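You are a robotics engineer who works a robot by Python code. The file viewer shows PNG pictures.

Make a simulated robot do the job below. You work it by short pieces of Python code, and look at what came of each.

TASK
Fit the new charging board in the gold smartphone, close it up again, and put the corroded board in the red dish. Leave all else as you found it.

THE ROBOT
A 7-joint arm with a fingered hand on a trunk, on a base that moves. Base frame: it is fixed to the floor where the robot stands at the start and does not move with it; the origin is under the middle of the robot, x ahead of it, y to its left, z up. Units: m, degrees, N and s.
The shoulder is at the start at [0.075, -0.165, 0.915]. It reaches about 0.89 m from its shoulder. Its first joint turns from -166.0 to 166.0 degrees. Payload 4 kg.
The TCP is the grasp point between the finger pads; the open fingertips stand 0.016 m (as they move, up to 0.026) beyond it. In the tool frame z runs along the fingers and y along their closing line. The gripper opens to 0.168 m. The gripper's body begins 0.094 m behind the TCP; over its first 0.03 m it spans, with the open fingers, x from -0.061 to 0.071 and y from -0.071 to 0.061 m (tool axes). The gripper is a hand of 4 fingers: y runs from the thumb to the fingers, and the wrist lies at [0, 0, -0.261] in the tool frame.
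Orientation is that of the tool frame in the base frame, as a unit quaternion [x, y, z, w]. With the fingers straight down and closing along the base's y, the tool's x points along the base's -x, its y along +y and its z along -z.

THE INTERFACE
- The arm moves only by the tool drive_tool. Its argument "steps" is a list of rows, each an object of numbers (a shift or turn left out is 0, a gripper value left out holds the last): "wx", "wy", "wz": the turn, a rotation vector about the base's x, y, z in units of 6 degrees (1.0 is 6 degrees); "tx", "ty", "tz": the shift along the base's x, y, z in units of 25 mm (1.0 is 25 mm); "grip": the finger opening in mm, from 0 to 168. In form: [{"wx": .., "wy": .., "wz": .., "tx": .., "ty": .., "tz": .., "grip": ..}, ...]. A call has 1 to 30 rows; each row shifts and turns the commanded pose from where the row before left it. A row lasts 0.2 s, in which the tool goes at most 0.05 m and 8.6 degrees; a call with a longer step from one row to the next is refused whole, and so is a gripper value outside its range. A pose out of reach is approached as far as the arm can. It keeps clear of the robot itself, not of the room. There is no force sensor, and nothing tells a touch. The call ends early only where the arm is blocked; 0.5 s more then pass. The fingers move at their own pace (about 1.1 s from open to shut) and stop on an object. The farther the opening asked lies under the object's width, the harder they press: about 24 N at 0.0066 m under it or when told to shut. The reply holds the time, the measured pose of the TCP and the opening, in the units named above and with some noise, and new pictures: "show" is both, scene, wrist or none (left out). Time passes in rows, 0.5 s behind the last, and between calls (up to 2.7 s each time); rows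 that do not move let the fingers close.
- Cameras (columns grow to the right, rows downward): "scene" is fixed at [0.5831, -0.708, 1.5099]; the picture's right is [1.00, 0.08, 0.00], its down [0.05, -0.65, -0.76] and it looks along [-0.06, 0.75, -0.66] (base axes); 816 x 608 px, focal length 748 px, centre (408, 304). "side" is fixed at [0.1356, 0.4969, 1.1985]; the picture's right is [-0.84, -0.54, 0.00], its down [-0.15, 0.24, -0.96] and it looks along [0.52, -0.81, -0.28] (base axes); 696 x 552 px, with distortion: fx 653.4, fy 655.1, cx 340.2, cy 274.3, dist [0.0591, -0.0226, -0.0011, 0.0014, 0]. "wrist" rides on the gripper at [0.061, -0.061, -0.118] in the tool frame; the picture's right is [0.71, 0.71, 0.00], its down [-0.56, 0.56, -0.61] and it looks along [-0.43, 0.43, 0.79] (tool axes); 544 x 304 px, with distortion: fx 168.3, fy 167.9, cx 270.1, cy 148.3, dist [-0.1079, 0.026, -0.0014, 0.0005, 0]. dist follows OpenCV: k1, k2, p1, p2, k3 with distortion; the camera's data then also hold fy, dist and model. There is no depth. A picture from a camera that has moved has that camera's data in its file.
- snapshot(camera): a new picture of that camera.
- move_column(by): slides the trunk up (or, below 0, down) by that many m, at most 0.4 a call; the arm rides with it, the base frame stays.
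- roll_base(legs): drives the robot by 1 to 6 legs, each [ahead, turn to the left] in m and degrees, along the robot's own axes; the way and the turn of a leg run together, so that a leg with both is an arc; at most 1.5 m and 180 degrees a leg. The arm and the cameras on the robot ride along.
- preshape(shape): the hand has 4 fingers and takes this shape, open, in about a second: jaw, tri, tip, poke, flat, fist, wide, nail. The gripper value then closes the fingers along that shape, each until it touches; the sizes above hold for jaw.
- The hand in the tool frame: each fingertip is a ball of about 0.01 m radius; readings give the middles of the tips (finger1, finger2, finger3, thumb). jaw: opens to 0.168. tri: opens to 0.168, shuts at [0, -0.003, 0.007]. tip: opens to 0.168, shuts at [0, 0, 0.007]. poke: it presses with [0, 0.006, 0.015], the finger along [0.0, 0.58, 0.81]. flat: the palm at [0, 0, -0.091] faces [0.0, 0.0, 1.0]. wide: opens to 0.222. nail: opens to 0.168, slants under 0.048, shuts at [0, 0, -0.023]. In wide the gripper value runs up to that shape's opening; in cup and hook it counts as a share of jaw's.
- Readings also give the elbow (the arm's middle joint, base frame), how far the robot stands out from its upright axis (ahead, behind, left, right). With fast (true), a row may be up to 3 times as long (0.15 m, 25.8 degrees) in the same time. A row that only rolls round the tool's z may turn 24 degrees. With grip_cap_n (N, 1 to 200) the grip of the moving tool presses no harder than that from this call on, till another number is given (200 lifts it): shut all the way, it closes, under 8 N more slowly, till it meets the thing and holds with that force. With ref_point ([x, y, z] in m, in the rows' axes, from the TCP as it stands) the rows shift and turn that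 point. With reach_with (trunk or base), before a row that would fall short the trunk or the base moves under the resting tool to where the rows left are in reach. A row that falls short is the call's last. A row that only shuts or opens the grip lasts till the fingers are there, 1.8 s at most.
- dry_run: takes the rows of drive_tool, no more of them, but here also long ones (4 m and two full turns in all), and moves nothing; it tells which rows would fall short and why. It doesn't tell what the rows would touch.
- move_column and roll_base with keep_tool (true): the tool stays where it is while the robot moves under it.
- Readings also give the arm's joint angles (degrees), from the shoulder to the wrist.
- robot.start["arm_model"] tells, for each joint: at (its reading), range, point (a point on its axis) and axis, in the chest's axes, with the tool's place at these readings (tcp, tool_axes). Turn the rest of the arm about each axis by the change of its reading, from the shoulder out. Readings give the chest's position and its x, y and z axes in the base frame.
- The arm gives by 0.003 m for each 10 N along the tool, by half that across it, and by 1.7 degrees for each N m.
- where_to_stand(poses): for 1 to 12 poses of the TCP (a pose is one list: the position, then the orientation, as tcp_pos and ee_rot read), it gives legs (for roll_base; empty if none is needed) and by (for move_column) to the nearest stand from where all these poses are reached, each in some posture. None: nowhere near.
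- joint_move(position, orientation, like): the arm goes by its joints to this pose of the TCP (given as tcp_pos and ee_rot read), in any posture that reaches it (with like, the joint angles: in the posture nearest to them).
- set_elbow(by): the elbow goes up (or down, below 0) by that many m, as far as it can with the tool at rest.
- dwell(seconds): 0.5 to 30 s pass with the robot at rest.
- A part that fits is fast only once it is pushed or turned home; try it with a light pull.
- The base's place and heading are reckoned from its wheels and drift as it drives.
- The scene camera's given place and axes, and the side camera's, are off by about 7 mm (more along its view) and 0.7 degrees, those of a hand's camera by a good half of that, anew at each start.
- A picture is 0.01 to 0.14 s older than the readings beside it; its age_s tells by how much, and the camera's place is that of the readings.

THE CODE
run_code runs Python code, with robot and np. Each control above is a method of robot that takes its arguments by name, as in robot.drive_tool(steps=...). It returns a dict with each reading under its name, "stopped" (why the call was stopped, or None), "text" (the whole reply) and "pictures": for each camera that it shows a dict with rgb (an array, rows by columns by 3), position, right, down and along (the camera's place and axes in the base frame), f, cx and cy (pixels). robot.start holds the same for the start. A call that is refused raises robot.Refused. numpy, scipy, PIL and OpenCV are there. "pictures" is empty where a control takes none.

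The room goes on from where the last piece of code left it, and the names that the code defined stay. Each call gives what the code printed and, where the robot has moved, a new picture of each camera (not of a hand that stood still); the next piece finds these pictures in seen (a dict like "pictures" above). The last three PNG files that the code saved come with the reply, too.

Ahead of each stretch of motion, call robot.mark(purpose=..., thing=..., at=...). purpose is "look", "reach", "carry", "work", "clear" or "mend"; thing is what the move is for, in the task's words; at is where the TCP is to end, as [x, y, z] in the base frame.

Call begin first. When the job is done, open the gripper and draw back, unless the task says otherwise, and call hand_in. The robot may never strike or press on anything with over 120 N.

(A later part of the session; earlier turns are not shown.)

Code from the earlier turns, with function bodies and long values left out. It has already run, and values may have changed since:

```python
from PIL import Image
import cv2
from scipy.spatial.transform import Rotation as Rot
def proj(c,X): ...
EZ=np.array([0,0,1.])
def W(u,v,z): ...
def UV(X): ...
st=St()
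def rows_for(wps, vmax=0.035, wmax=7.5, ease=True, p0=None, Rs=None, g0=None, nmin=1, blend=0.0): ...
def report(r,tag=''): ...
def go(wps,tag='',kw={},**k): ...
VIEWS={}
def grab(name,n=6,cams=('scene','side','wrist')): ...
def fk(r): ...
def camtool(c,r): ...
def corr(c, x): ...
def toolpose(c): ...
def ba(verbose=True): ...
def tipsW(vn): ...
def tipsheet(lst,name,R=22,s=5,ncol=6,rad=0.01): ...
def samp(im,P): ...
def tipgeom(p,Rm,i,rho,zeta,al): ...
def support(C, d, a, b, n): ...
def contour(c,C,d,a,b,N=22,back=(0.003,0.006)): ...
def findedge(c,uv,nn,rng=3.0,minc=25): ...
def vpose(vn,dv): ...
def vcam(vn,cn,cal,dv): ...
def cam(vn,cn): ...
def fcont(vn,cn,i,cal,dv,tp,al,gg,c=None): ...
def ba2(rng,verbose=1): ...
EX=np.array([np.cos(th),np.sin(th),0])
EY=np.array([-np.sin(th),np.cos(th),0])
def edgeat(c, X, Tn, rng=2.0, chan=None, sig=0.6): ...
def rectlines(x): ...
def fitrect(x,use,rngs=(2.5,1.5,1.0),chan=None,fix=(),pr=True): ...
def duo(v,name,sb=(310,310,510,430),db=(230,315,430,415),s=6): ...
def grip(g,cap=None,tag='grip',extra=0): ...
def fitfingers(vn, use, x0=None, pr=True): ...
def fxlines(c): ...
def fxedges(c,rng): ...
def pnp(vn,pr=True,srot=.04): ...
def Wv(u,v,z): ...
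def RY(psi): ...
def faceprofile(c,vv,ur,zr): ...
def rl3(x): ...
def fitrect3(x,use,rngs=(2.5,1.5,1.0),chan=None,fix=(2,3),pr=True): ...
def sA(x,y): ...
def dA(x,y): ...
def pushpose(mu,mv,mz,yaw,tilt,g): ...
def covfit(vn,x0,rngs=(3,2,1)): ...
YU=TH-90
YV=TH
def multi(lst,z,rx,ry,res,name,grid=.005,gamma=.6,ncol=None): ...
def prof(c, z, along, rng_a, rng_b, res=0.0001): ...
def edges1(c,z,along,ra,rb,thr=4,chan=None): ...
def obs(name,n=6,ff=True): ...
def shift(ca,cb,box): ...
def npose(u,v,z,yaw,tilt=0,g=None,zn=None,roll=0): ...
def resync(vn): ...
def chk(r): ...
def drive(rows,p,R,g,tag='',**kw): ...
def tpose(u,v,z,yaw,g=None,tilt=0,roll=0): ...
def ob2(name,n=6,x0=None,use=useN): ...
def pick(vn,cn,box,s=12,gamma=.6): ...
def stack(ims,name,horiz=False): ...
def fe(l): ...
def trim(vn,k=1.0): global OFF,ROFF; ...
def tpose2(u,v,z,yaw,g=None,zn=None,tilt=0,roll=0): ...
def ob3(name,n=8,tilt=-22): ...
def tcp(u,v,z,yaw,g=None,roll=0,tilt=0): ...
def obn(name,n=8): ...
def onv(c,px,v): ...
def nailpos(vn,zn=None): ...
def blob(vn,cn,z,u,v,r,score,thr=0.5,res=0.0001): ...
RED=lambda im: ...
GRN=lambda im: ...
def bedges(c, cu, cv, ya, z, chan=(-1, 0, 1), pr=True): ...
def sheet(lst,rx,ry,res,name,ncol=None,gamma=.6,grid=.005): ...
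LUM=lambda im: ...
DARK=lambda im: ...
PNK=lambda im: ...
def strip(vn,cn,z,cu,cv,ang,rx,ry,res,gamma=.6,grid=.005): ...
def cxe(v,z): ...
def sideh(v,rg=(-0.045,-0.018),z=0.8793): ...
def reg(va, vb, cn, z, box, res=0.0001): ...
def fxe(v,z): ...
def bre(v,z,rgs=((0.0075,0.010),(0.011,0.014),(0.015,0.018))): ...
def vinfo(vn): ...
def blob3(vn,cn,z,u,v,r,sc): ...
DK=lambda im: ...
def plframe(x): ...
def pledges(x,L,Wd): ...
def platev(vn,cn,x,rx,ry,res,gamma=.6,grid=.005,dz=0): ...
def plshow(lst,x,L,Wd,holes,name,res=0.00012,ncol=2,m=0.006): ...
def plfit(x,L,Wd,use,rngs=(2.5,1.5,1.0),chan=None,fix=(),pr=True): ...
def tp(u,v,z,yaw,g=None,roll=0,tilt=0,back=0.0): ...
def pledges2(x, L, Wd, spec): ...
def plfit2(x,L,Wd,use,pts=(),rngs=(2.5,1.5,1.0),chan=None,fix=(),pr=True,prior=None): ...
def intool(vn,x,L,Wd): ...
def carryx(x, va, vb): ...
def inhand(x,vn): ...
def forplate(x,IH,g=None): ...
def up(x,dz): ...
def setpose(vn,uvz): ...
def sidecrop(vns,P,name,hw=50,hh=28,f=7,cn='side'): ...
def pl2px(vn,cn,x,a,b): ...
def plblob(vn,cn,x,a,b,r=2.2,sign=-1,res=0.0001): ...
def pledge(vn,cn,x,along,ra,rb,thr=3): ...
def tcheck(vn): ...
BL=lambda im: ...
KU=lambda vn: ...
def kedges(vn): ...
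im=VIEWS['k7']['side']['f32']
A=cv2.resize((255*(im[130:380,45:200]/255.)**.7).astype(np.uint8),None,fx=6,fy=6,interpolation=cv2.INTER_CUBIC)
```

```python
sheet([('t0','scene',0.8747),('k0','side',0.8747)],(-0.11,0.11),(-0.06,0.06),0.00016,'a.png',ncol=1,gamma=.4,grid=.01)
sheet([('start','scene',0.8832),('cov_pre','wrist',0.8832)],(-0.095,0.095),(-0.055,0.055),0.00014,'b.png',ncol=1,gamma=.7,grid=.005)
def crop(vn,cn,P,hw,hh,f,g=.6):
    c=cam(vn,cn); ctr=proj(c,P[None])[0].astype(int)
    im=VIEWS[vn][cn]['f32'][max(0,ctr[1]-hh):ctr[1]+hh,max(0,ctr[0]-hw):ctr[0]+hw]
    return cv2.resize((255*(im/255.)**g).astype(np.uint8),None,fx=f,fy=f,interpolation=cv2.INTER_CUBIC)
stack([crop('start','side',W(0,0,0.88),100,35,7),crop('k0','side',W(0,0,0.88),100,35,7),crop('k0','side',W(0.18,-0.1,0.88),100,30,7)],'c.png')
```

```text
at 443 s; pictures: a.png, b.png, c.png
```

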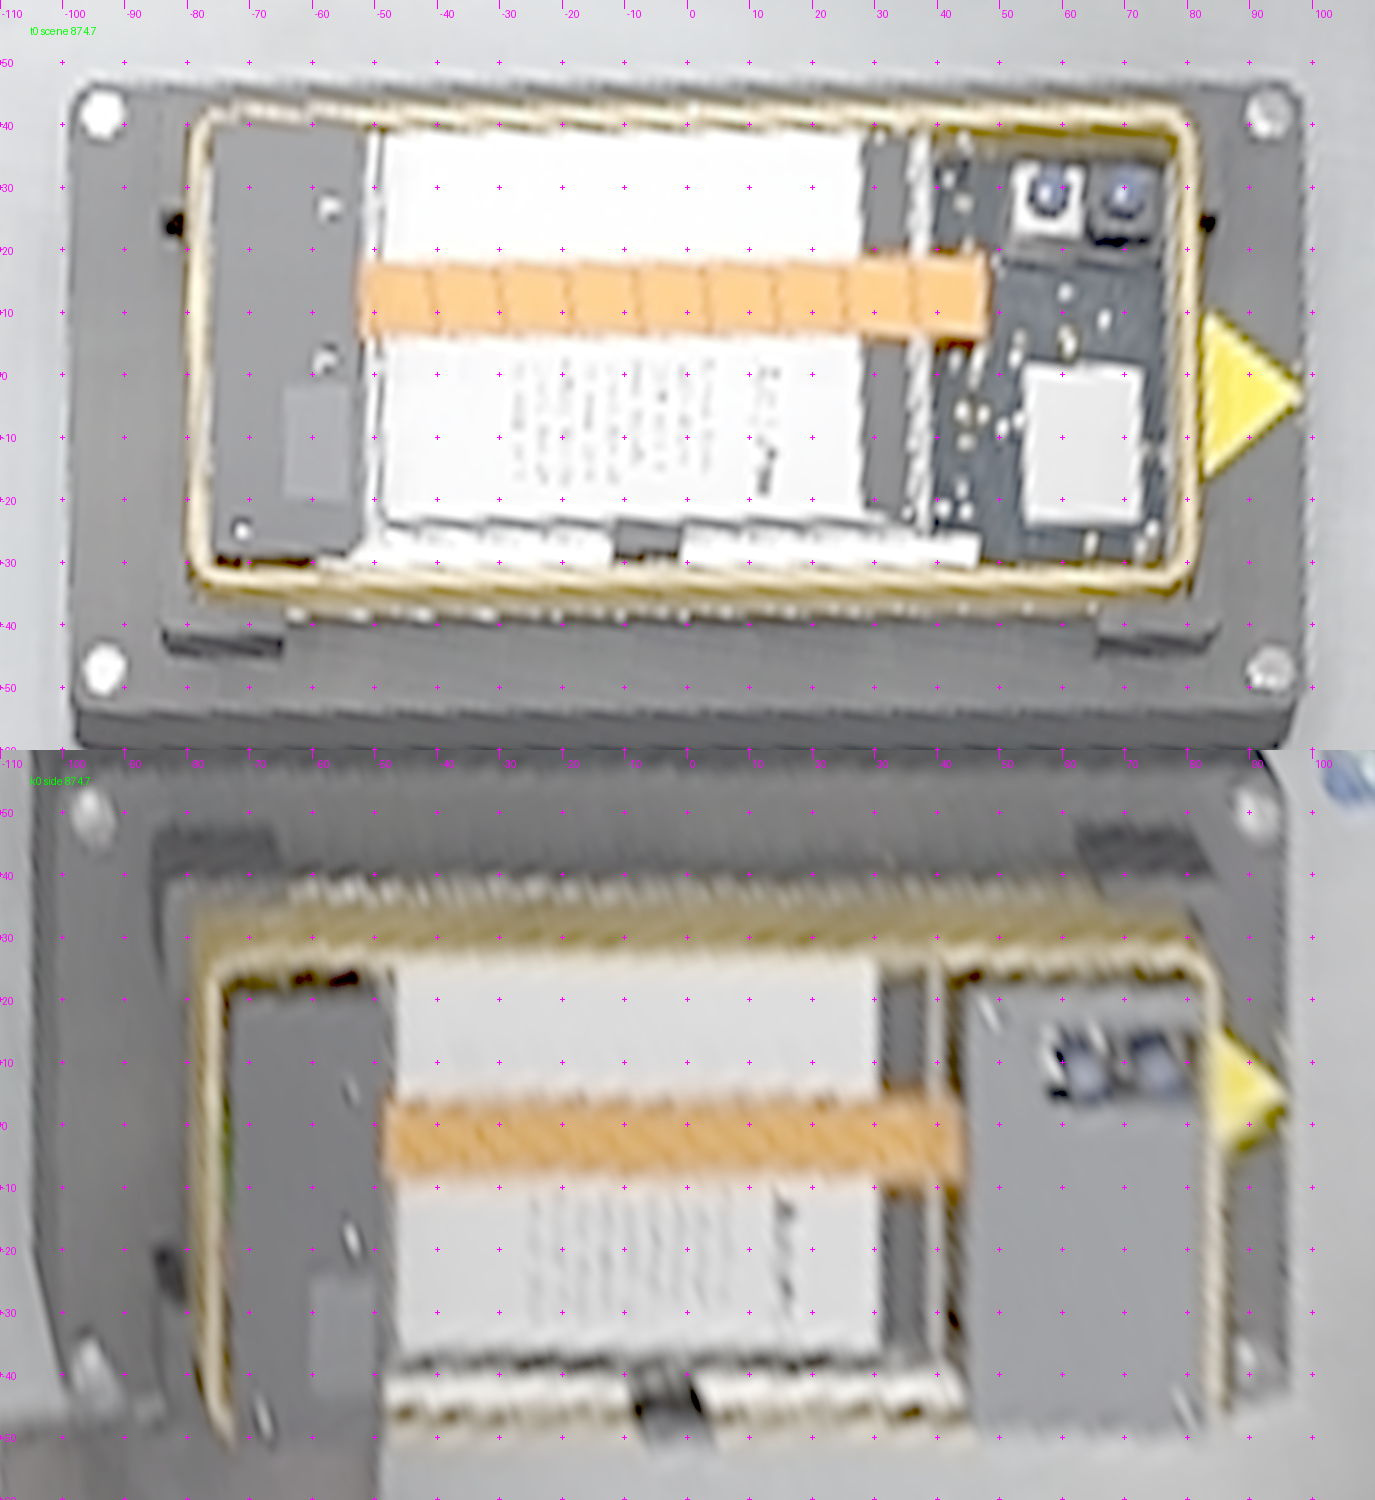

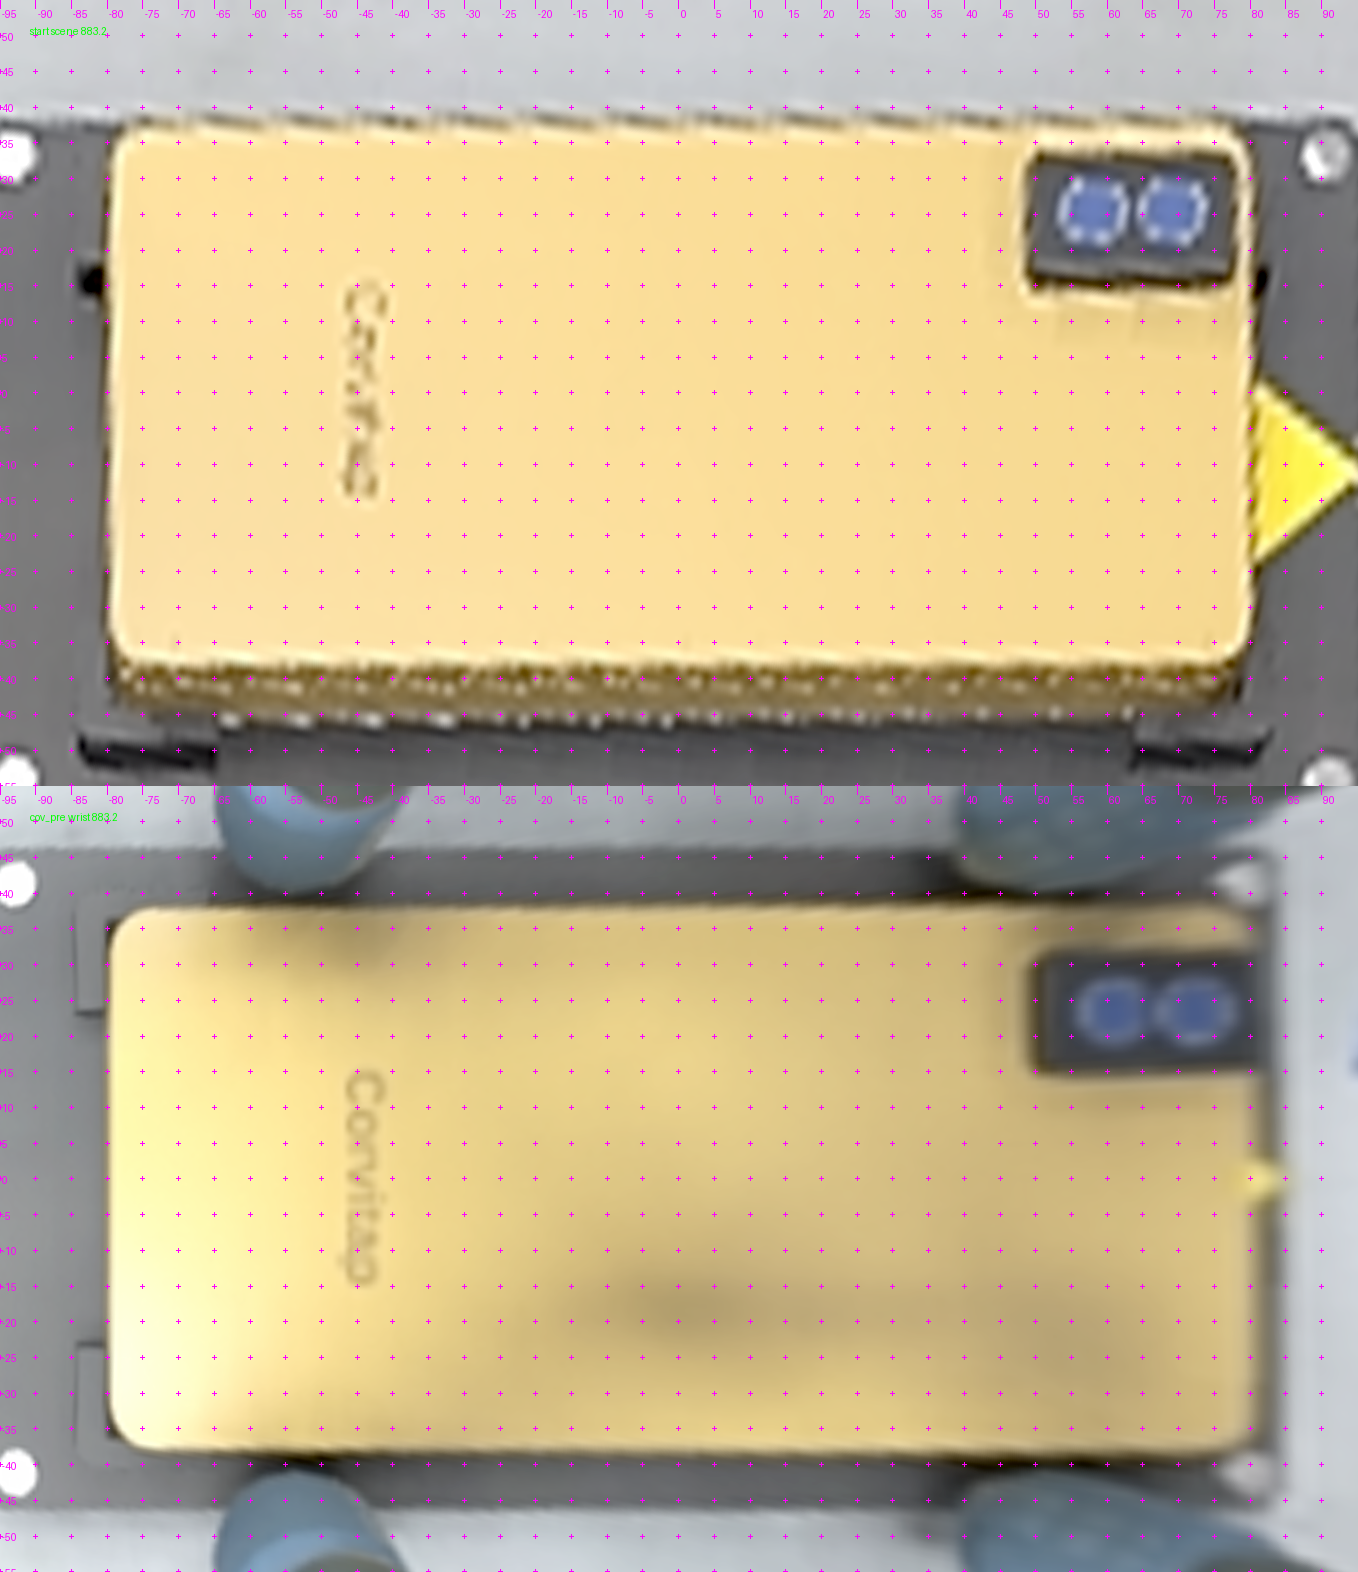

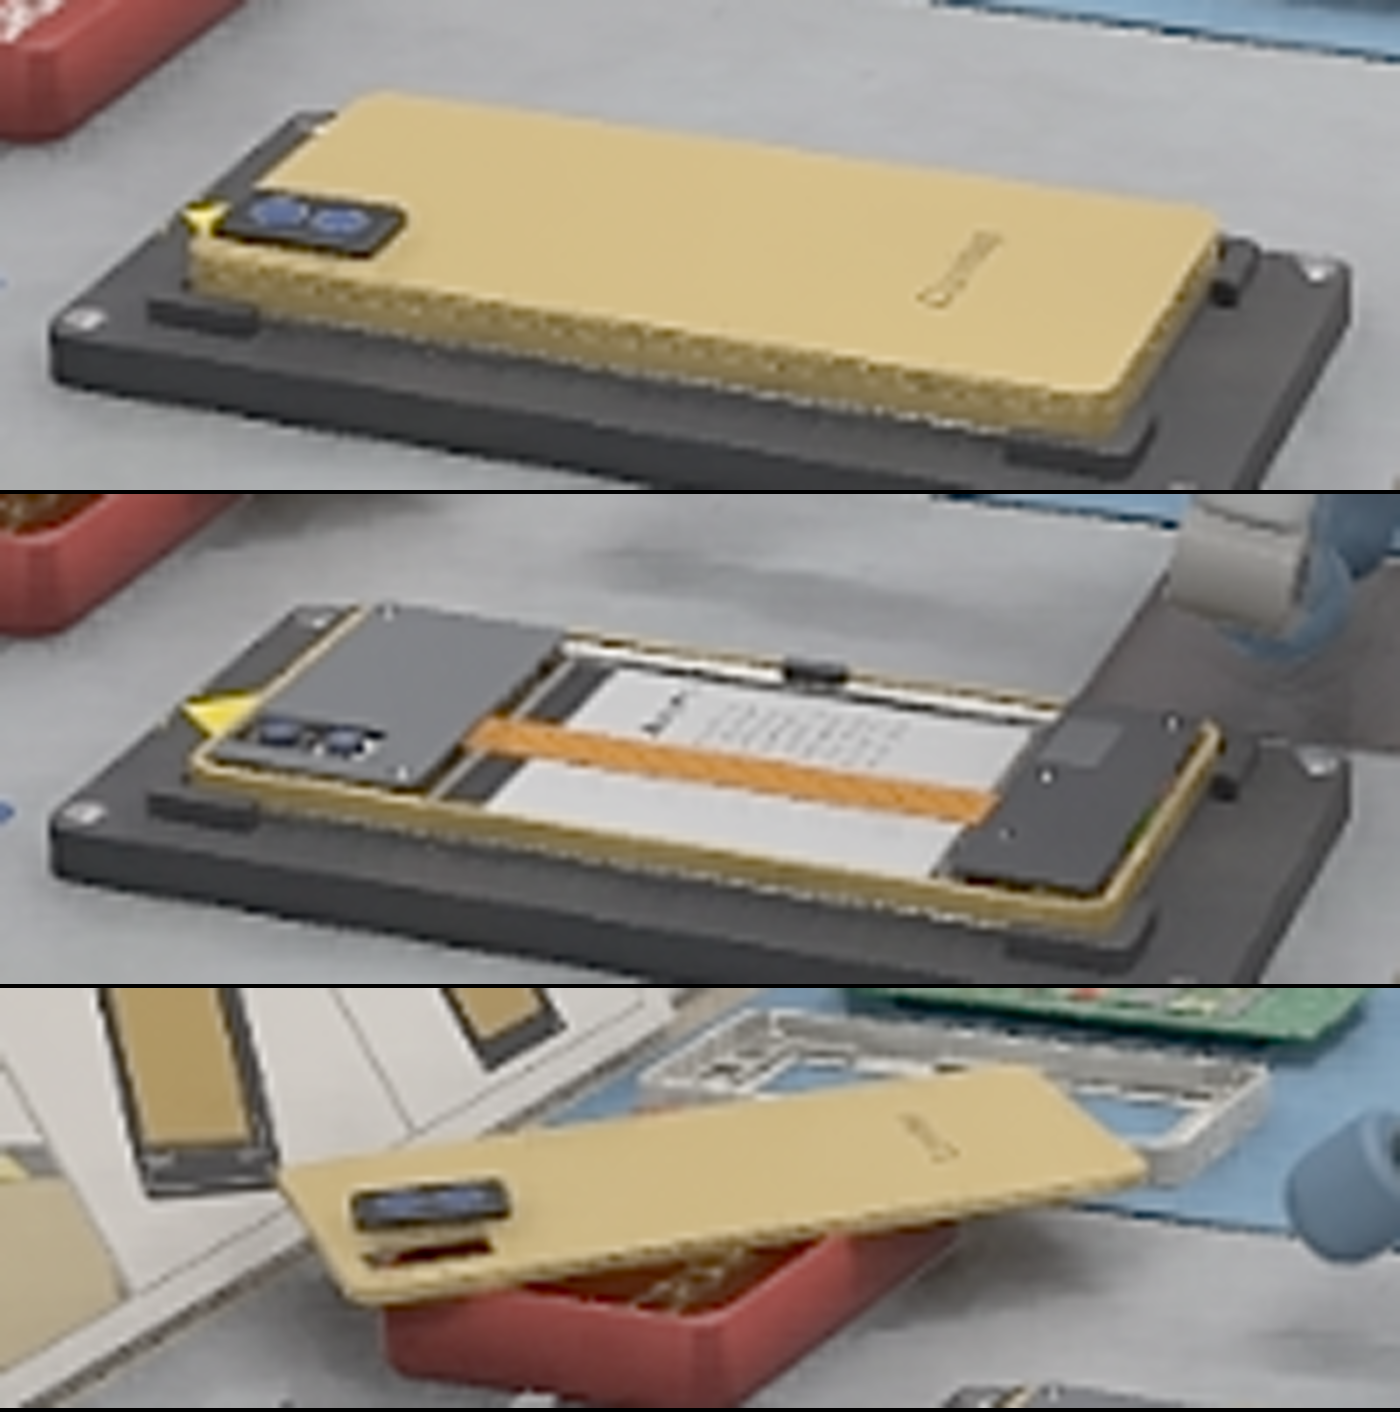

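```python
VL,VW=0.160,0.076
GOLD=(1,0.3,-1.3)
VA=[('+l',-30,30),('-l',-30,30),('+w',-70,70),('-w',-70,70)]
x0=[0.1796,-0.101,0.887,np.radians(44.7),0,0]
XV=plfit2(x0,VL,VW,[(cam('k8','scene'),VA[:3]),(cam('k0','side'),[VA[1],VA[3]]),(cam('park1','wrist'),[('-l',-30,30),('+w',-70,-45),('+w',-15,40),('-w',-70,-45),('-w',-15,30)])],chan=GOLD)
intool('park1',XV,VL,VW)
XVp=plfit2(XV,VL,VW,[(cam('park1','wrist'),[('-l',-30,30),('+w',-70,-45),('+w',-15,40),('-w',-70,-45),('-w',-15,30)])],chan=GOLD,fix=(4,5)); intool('park1',XVp,VL,VW)
y=XVp.copy(); y[2]+=0.012; y[1]+=0.002
XVq=plfit2(y,VL,VW,[(cam('park0','wrist'),[('-l',-30,30),('+w',-70,-45),('+w',-15,40),('-w',-70,-45),('-w',-15,30)])],chan=GOLD,fix=(4,5),rngs=(4,2.5,1.5,1)); intool('park0',XVq,VL,VW)
plshow([('k8','scene'),('park1','wrist'),('k0','side')],XV,VL,VW,[],'a.png',res=0.00016,ncol=1,m=0.012)
print(reg('park1','k8','scene',0.887,(0.125,0.165,-0.15,-0.115)))
```

```text
+l -0.13/0.12 -l -0.95/0.07 +w -0.15/0.28 | -l -0.27/0.25 -w 0.01/0.20 | -l 0.27/0.21 +w 0.53/0.08 +w 0.01/0.20 -w -0.12/0.13 -w 0.27/0.22 | 
 c [ 179.36 -100.99  886.82] ypr [44.85 -0.12 -0.34]
{'+l': [-45.25, 44.92, 6.87], '-l': [67.8, -68.3, 5.97], '+w': [38.16, 15.16, 6.65], '-w': [-15.61, -38.54, 6.19]}
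-l 0.00/0.20 +w 0.13/0.07 +w -0.13/0.20 -w -0.25/0.13 -w 0.12/0.22 | 
 c [ 179.53 -101.03  886.57] ypr [44.89 -0.12 -0.34]
{'+l': [-45.38, 44.93, 7.12], '-l': [67.59, -68.37, 6.21], '+w': [38.01, 15.11, 6.89], '-w': [-15.8, -38.55, 6.44]}
-l 0.00/0.25 +w 0.14/0.06 +w -0.12/0.26 -w -0.12/0.16 -w 0.12/0.18 | 
 c [177.17 -99.15 898.91] ypr [44.97 -0.12 -0.34]
{'+l': [-44.77, 44.11, 7.32], '-l': [68.32, -69.07, 6.64], '+w': [38.65, 14.38, 7.29], '-w': [-15.11, -39.34, 6.67]}
(0.0, -0.0, 0.87)
at 443 s; pictures: a.png
```

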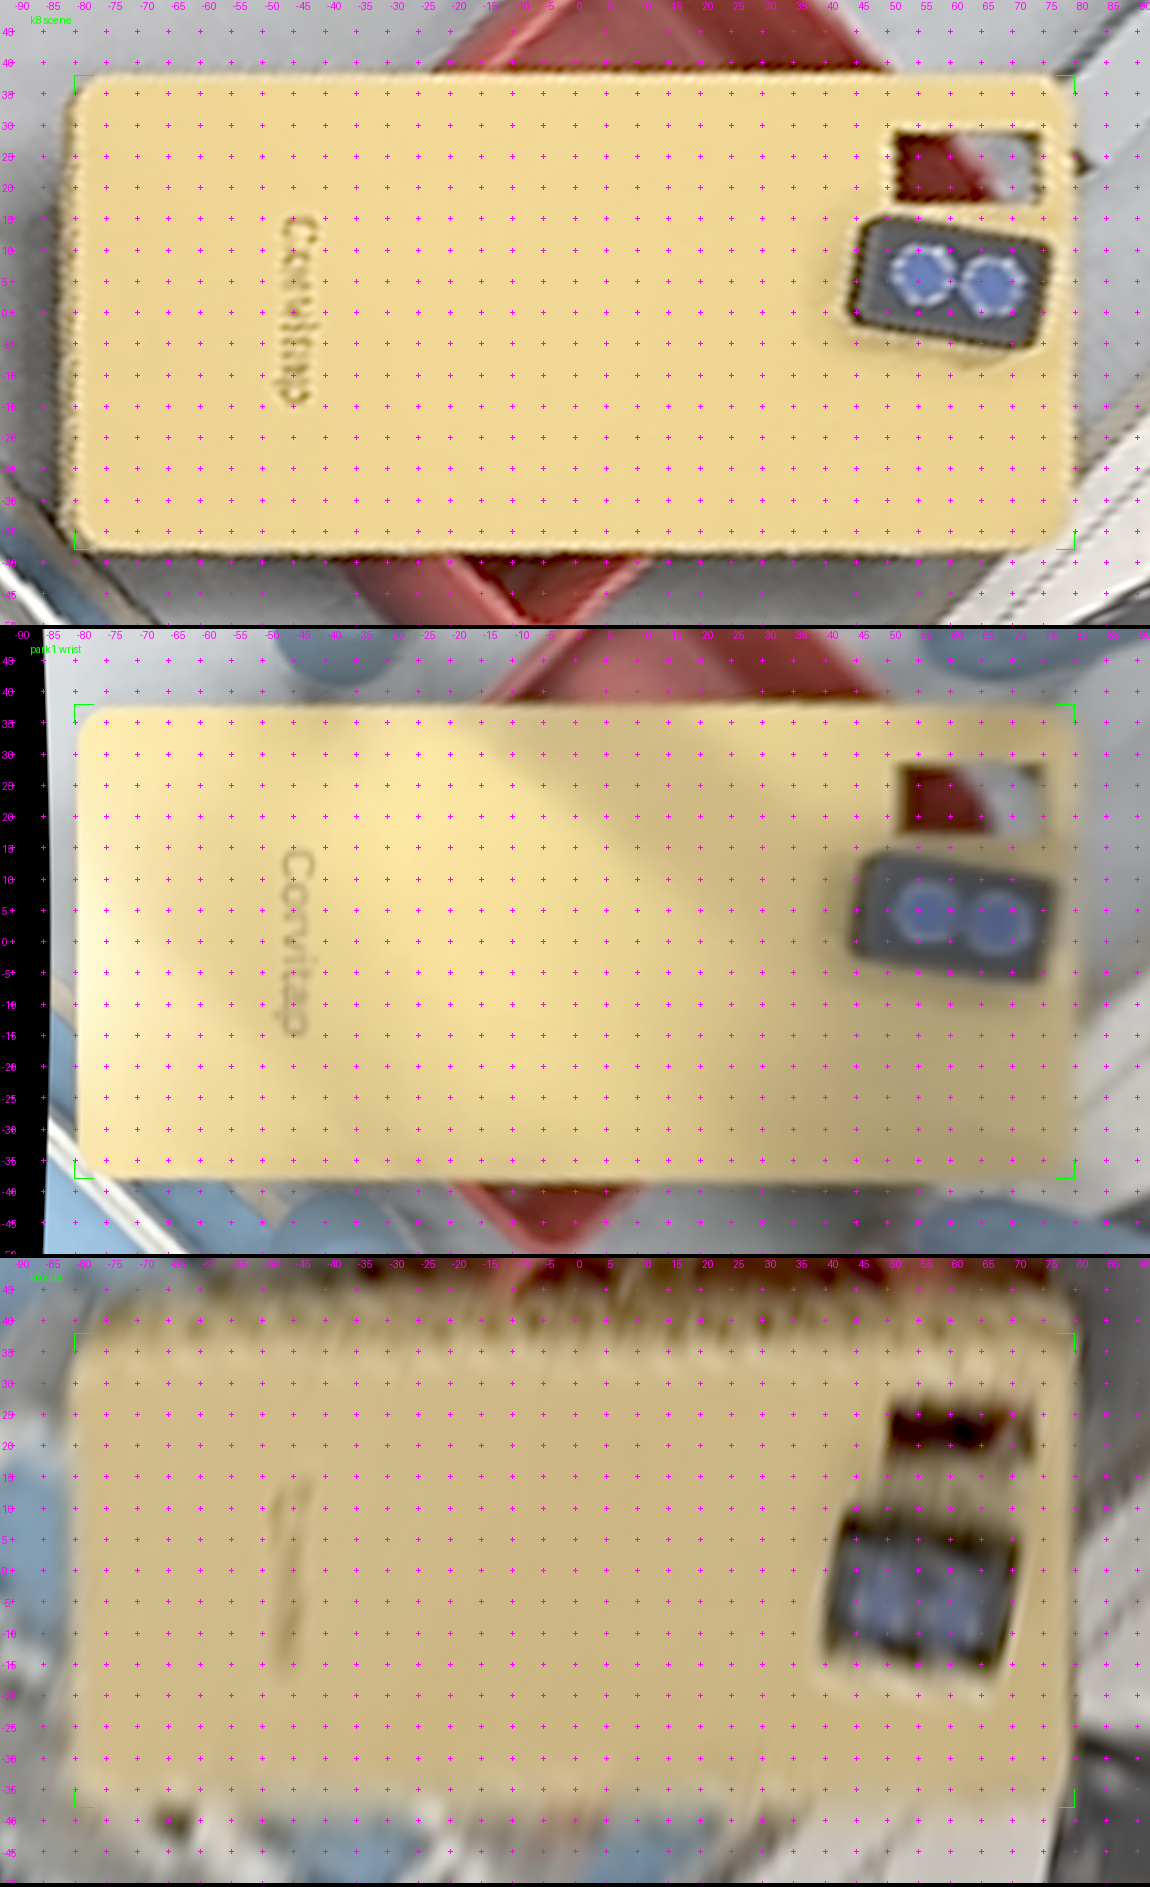

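```python
OFF=EX*0.0002+EY*0.0005+EZ*0.0003; ROFF=Rot.from_rotvec(np.radians([-0.05,0.1,0.0]))
C,e1,e2,n=plframe(XV); VG=UV(C+e1*0.0155); print(VG*1000)
tgt=tcp(VG[0],VG[1],0.8927,YV-0.1)
robot.mark(purpose='reach',thing='back cover',at=[float(a) for a in tgt[0]])
first=[(st.p+EZ*0.016,None,None),tcp(0.008,-0.004,0.905,YU+6),tcp(0.035,-0.018,0.923,YU+20)]
wps=[tcp(0.165,-0.080,0.921,YV-8,126),tcp(VG[0]-0.001,VG[1],0.914,YV-0.1,126),tcp(VG[0],VG[1],0.906,YV-0.1,126)]
rows=rows_for(first+wps+[tgt],vmax=0.03)[0]; print(len(rows)); d=robot.dry_run(steps=[{k:v for k,v in r.items() if k!='grip'} for r in rows])['text']; print(d[:300])
if d.startswith('every row'):
    go(first,'up',vmax=0.02)
    r=robot.preshape(shape='jaw'); st.g=168; report(r,'jaw')
    rows,p,R,g=rows_for(wps,vmax=0.026,g0=126)
    for q in rows: q['grip']=126.0
    drive(rows,p,R,126,'tocover',grip_cap_n=4)
    grab('v0',8); pnp('v0'); vinfo('v0')
    VE=[('-l',-30,30),('+w',-70,-50),('+w',-22,45),('-w',-70,-50),('-w',-22,45)]
    XV0=plfit2(XV,VL,VW,[(cam('v0','wrist'),VE)],chan=GOLD,fix=(4,5),rngs=(4,2.5,1.5,1)); intool('v0',XV0,VL,VW)
    plshow([('v0','wrist'),('v0','scene')],XV0,VL,VW,[],'a.png',res=0.0002,ncol=1,m=0.025)
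    sheet([('park1','scene',0.880),('v0','scene',0.880),('park1','side',0.880),('v0','side',0.880)],(-0.085,0.085),(-0.042,0.042),0.00022,'b.png',ncol=2)
```

```text
[190.3487 -90.0624 886.7825]
16
every row is in reach
fingertips at the last pose, as now bent (base frame): [[0.61, -0.174, 0.905], [0.728, -0.133, 0.918], [0.852, -0.12, 0.905], [0.734, -0.159, 0.918]]
up t 444.6 stop None uvz [ 33.6 -17.  922.6] err [-1.64  0.55 -0.7 ] rot [-0.41  0.02 -0.25] open 0.0097
   tips [[123.7, 0.0, -12.2], [0.1, 14.9, -22.9], [-123.5, -0.1, -11.6], [0.1, -14.8, -22.8]]
   j [6.2, 8.5, 7.5, 103.0, 1.2, 69.4, -48.4]
jaw t 445.5 stop None uvz [ 33.5 -16.9 922.4] err [-1.74  0.57 -0.9 ] rot [-0.36 -0.14 -0.41] open 0.1677
   tips [[93.6, -0.6, 6.0], [0.2, 89.9, 7.5], [-94.8, -1.0, 6.0], [0.4, -92.3, 7.5]]
tocover t 448.4 stop None uvz [189.4 -89.2 906.6] err [-1.2  0.4  0.3] rot [ 0.19 -0.32 -0.15] open 0.1265
   tips [[71.9, 0.5, 6.9], [-0.7, 72.6, 6.7], [-71.9, -0.8, 6.9], [0.3, -72.3, 6.5]]
   j [12.8, -0.9, 55.4, 31.3, 2.8, 93.1, -117.1]
v0 n [('+u', 3), ('+v', 2), ('-v', 11)] rms 0.25 dv [-0.   -0.01  0.  ] [ 1.6 -0.4 -1. ] sd [0.35 0.37 0.58] 
    TCP [191.04 -88.77 905.51] -cmd [ 0.49  0.79 -0.79] rot [ 0.15 -0.35 -0.22]
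v0 cmd [190.5 -89.6 906.3] g 126 pose [191.  -88.8 905.5] dv yaw -0.3 z-axis [0.005 0.001] op 0.1265 [[72.6, 6.7], [-72.3, 6.5]]
-l 0.00/0.20 +w 0.13/0.07 +w 0.00/0.12 -w -0.13/0.13 -w 0.12/0.20 | 
 c [ 181.32 -101.22  886.66] ypr [44.81 -0.12 -0.34]
{'+l': [-46.71, 44.17, 19.27], '-l': [66.18, -69.21, 18.3], '+w': [36.67, 14.29, 18.91], '-w': [-17.2, -39.33, 18.67]}
at 448 s; pictures: scene, wrist, side, a.png, b.png
```

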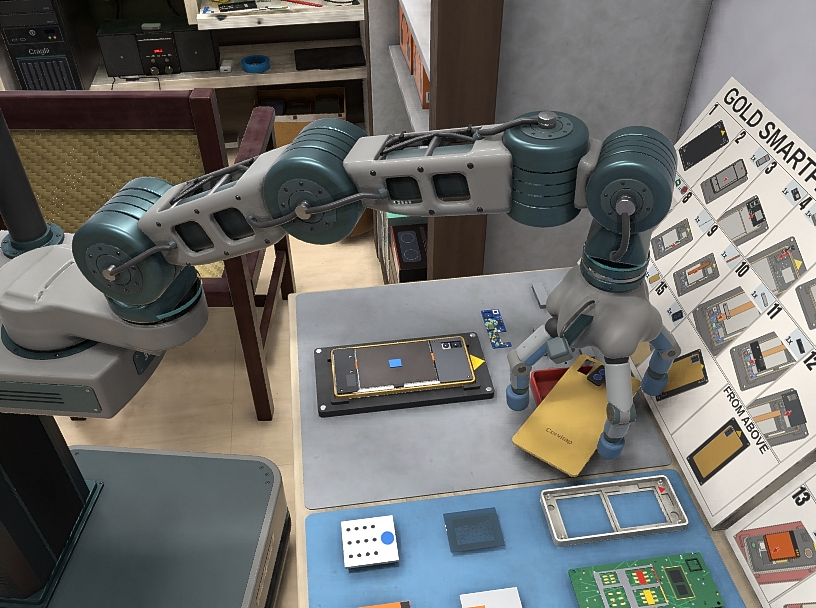

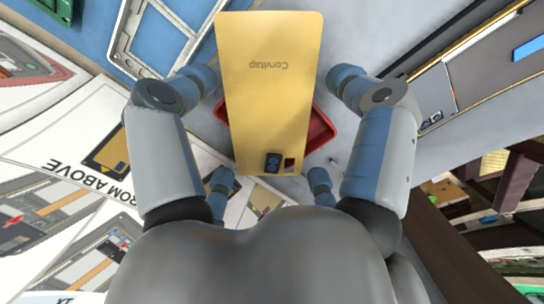

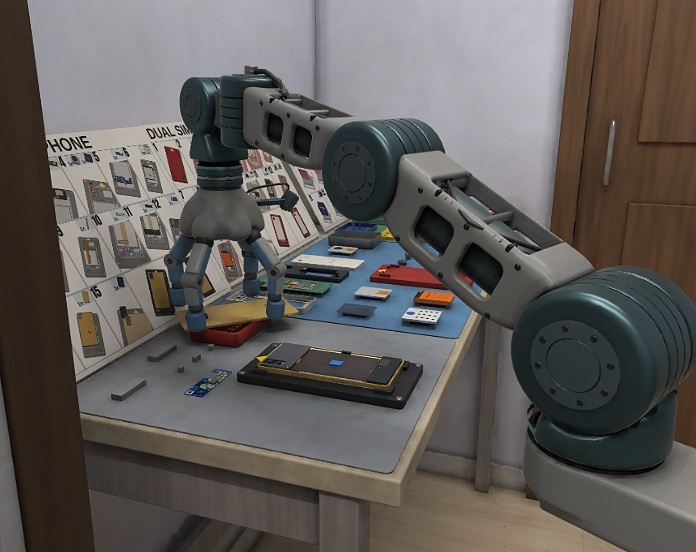

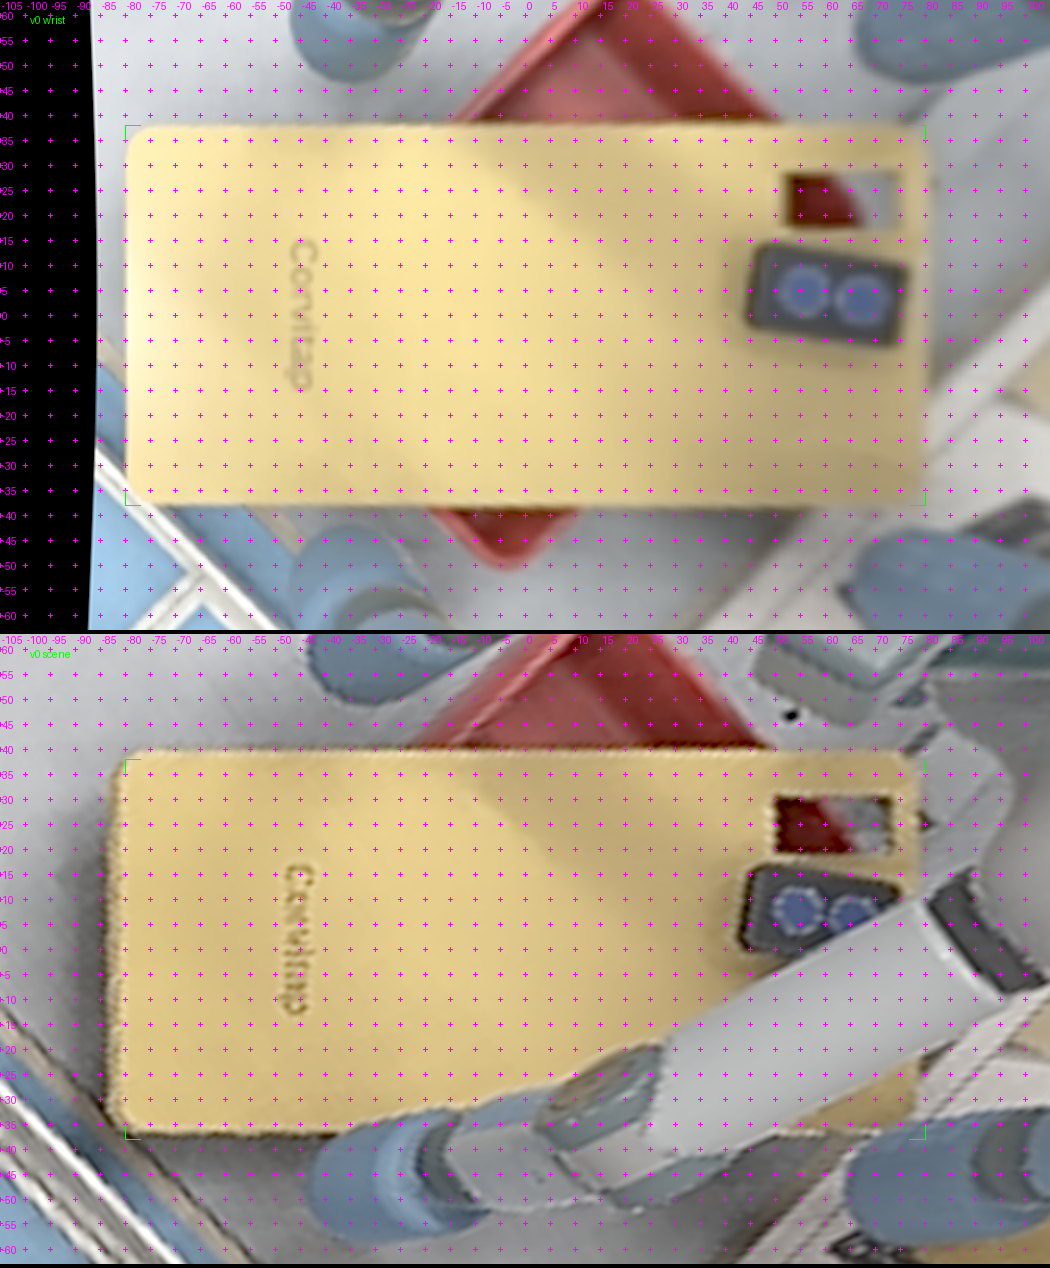

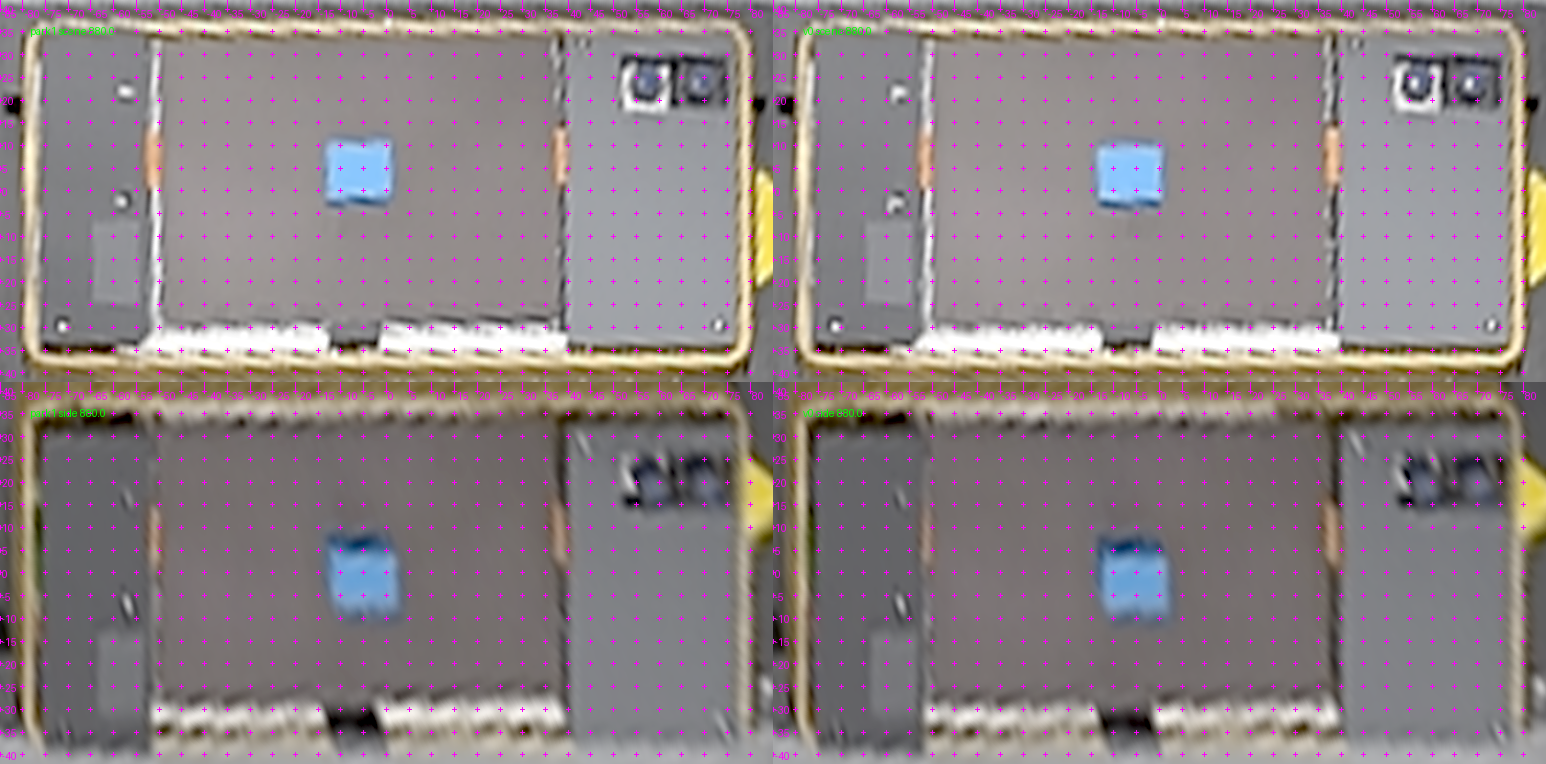

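```python
R2=Rot.from_rotvec(np.radians(0.3)*EY+np.radians(0.15)*EZ)*st.R
go([(st.p+EX*0.0013-EY*0.0013-EZ*0.0128,R2,None)],'down',vmax=0.004)
def vcov(vn,x0,tiltfix=True):
    grab(vn,8); pnp(vn); vinfo(vn); print('   tips',np.round(np.array(VIEWS[vn]['r']['fingertips'])*1000,1).tolist())
    x=plfit2(x0,VL,VW,[(cam(vn,'wrist'),VE)],chan=GOLD,fix=(4,5) if tiltfix else (),rngs=(4,2.5,1.5,1)); intool(vn,x,VL,VW); return x
XV1=vcov('v1',XV0)
plshow([('v1','wrist'),('park1','wrist')],{'v1':XV1,'park1':XVp},VL,VW,[],'a.png',res=0.0002,ncol=1,m=0.025)
stack([crop('park1','side',W(0.18,-0.1,0.89),75,35,7),crop('v1','side',W(0.18,-0.1,0.89),75,35,7)],'b.png')
```

```text
down t 449.8 stop None uvz [190.6 -91.5 894.6] err [-1.28 -0.63  1.1 ] rot [-0.12 -0.3   0.16] open 0.1265
   tips [[71.9, 0.5, 6.9], [-0.7, 72.6, 6.7], [-71.9, -0.8, 6.9], [0.3, -72.3, 6.5]]
   j [12.6, 0.7, 57.0, 30.8, -8.2, 92.4, -108.0]
v1 n [('+u', 2), ('+v', 2), ('-v', 11)] rms 0.18 dv [-0. -0. -0.] [-0.2 -0.1 -0.3] sd [0.44 0.37 0.52] 
    TCP [190.45 -90.57 893.3 ] -cmd [-1.4   0.29 -0.2 ] rot [-0.18 -0.16  0.04]
v1 cmd [191.8 -90.9 893.5] g 126 pose [190.4 -90.6 893.3] dv yaw 0.1 z-axis [-0.005 -0.004] op 0.1265 [[72.6, 6.7], [-72.3, 6.5]]
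   tips [[71.9, 0.5, 6.9], [-0.7, 72.6, 6.7], [-71.9, -0.8, 6.9], [0.3, -72.3, 6.5]]
-l 0.00/0.19 +w 0.25/0.07 +w -0.11/0.19 -w -0.26/0.11 -w 0.13/0.17 | 
 c [ 179.34 -101.11  886.79] ypr [44.86 -0.12 -0.34]
{'+l': [-45.71, 45.85, 6.27], '-l': [67.88, -66.84, 6.95], '+w': [37.85, 16.48, 6.86], '-w': [-15.67, -37.47, 6.36]}
at 450 s; pictures: scene, wrist, side, a.png, b.png
```

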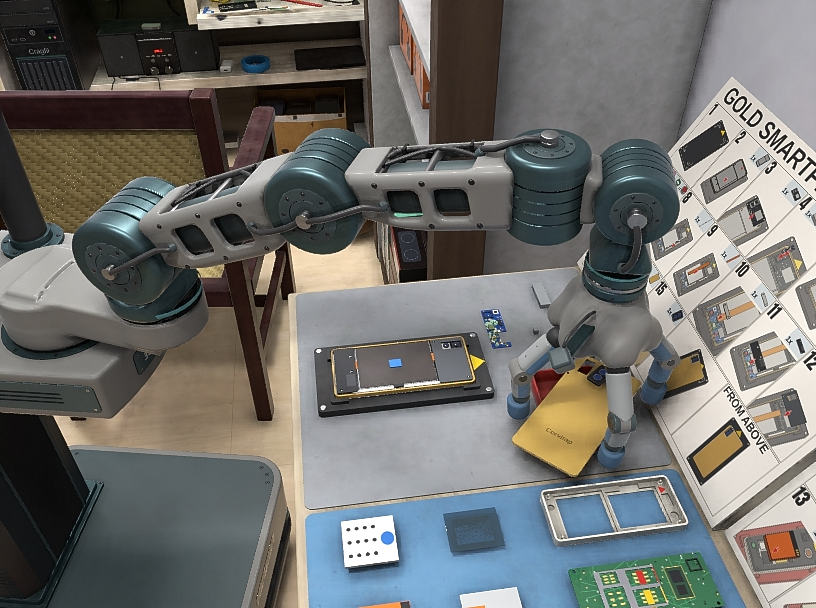

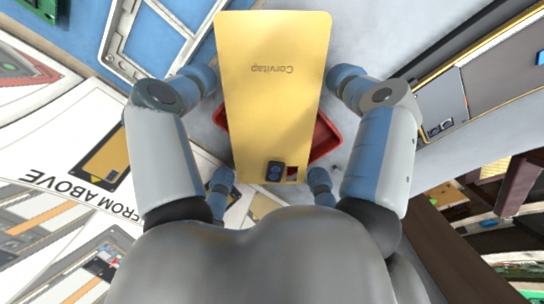

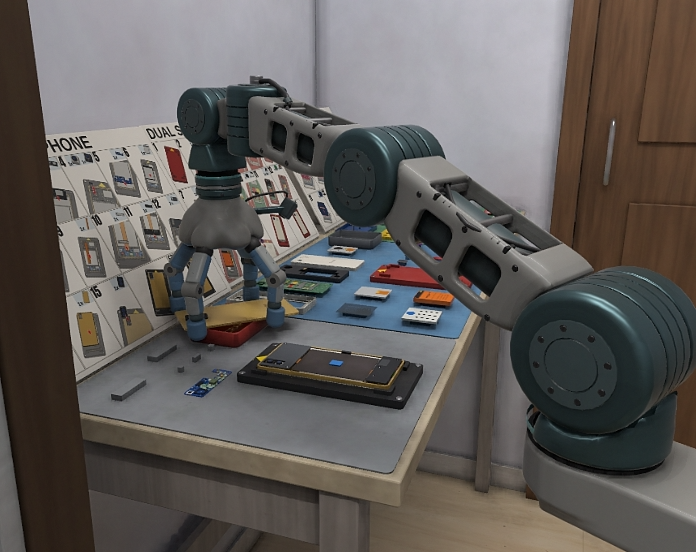

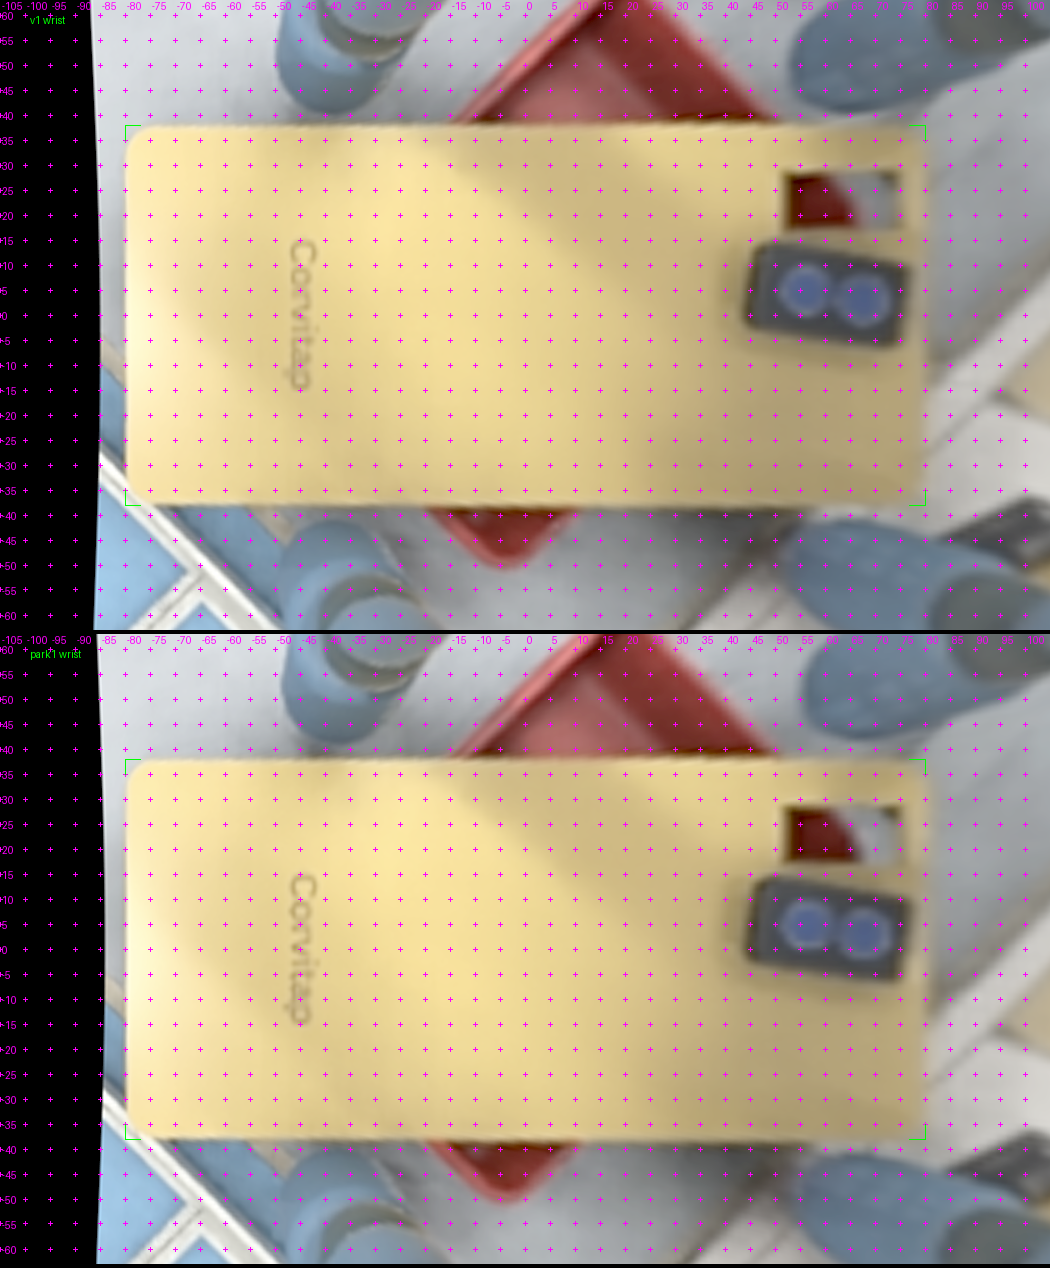

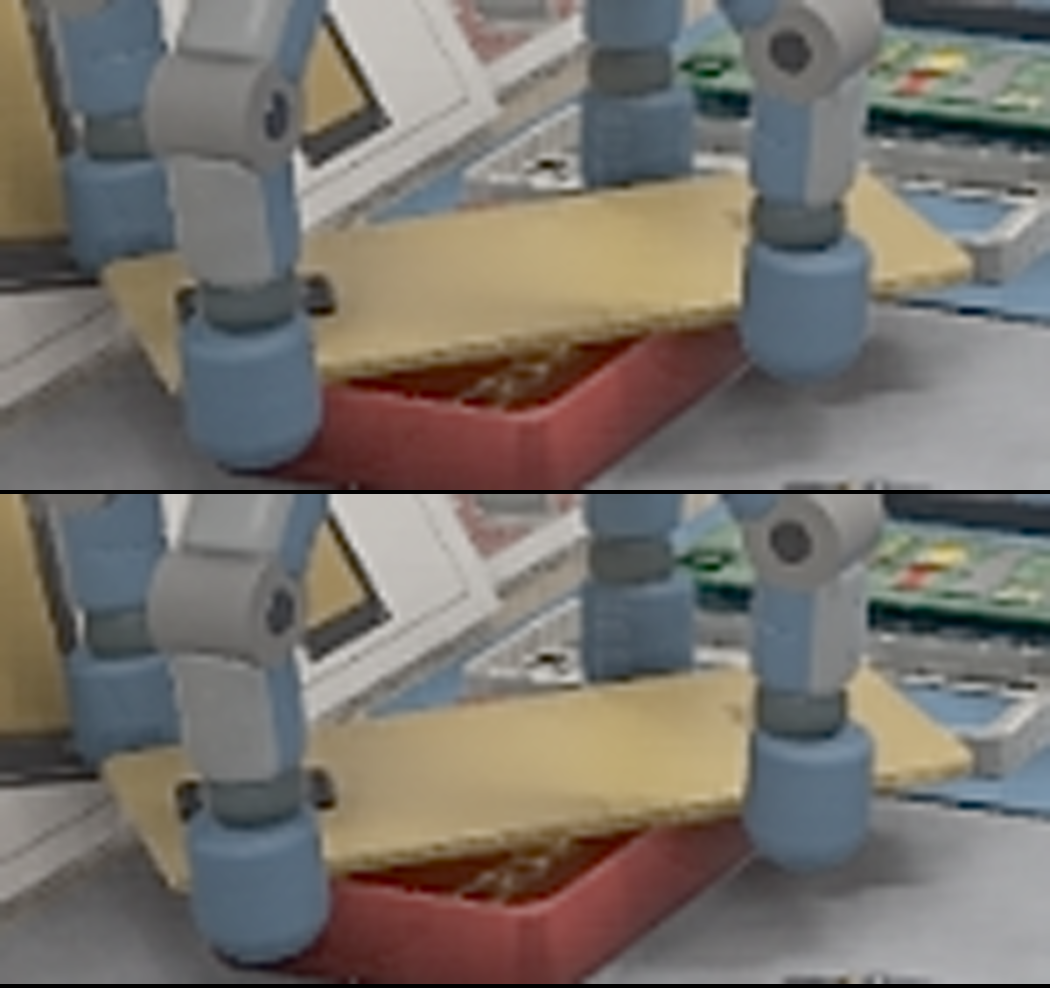

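```python
d=EX*0.0004+EY*0.0010-EZ*0.0009
rows=[dict(tx=float(d[0]/.025),ty=float(d[1]/.025),tz=float(d[2]/.025)),dict(tx=0.0),dict(grip=111.0),dict(tx=0.0),dict(tx=0.0)]
drive(rows,st.p+d,st.R,111,'grip',grip_cap_n=4)
XV2=vcov('v2',XV1)
plshow([('v2','wrist'),('park0','wrist')],{'v2':XV2,'park0':XVq},VL,VW,[],'a.png',res=0.0002,ncol=1,m=0.025)
stack([crop('v1','side',W(0.18,-0.1,0.89),75,35,7),crop('v2','side',W(0.18,-0.1,0.89),75,35,7)],'b.png')
```

```text
grip t 452.0 stop None uvz [191.6 -89.6 892. ] err [-0.63  0.29 -0.6 ] rot [-0.12 -0.3   0.16] open 0.1123
   tips [[67.1, 0.0, 7.1], [0.5, 66.3, 6.7], [-66.1, 0.1, 7.2], [0.4, -64.8, 7.0]]
   j [12.6, 0.7, 56.6, 31.7, -8.4, 91.9, -107.8]
v2 n [('+u', 1), ('+v', 2), ('-v', 11)] rms 0.16 dv [-0. -0. -0.] [ 0.4 -0.1 -0.6] sd [0.37 0.36 0.52] 
    TCP [191.07 -89.35 892.08] -cmd [-1.18  0.51 -0.52] rot [-0.04 -0.19  0.09]
v2 cmd [192.2 -89.9 892.6] g 111 pose [191.1 -89.4 892.1] dv yaw 0.1 z-axis [-0.004 -0.002] op 0.1123 [[66.3, 6.7], [-64.8, 7.0]]
   tips [[67.1, 0.0, 7.1], [0.5, 66.3, 6.7], [-66.1, 0.1, 7.2], [0.4, -64.8, 7.0]]
-l -0.00/0.19 +w 0.26/0.05 +w -0.24/0.21 -w -0.22/0.12 -w 0.14/0.26 | 
 c [179.74 -99.98 886.6 ] ypr [44.69 -0.12 -0.34]
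{'+l': [-45.68, 45.53, 5.38], '-l': [68.36, -66.7, 5.71], '+w': [37.99, 16.49, 5.83], '-w': [-15.31, -37.67, 5.27]}
at 452 s; pictures: scene, wrist, side, a.png, b.png
```

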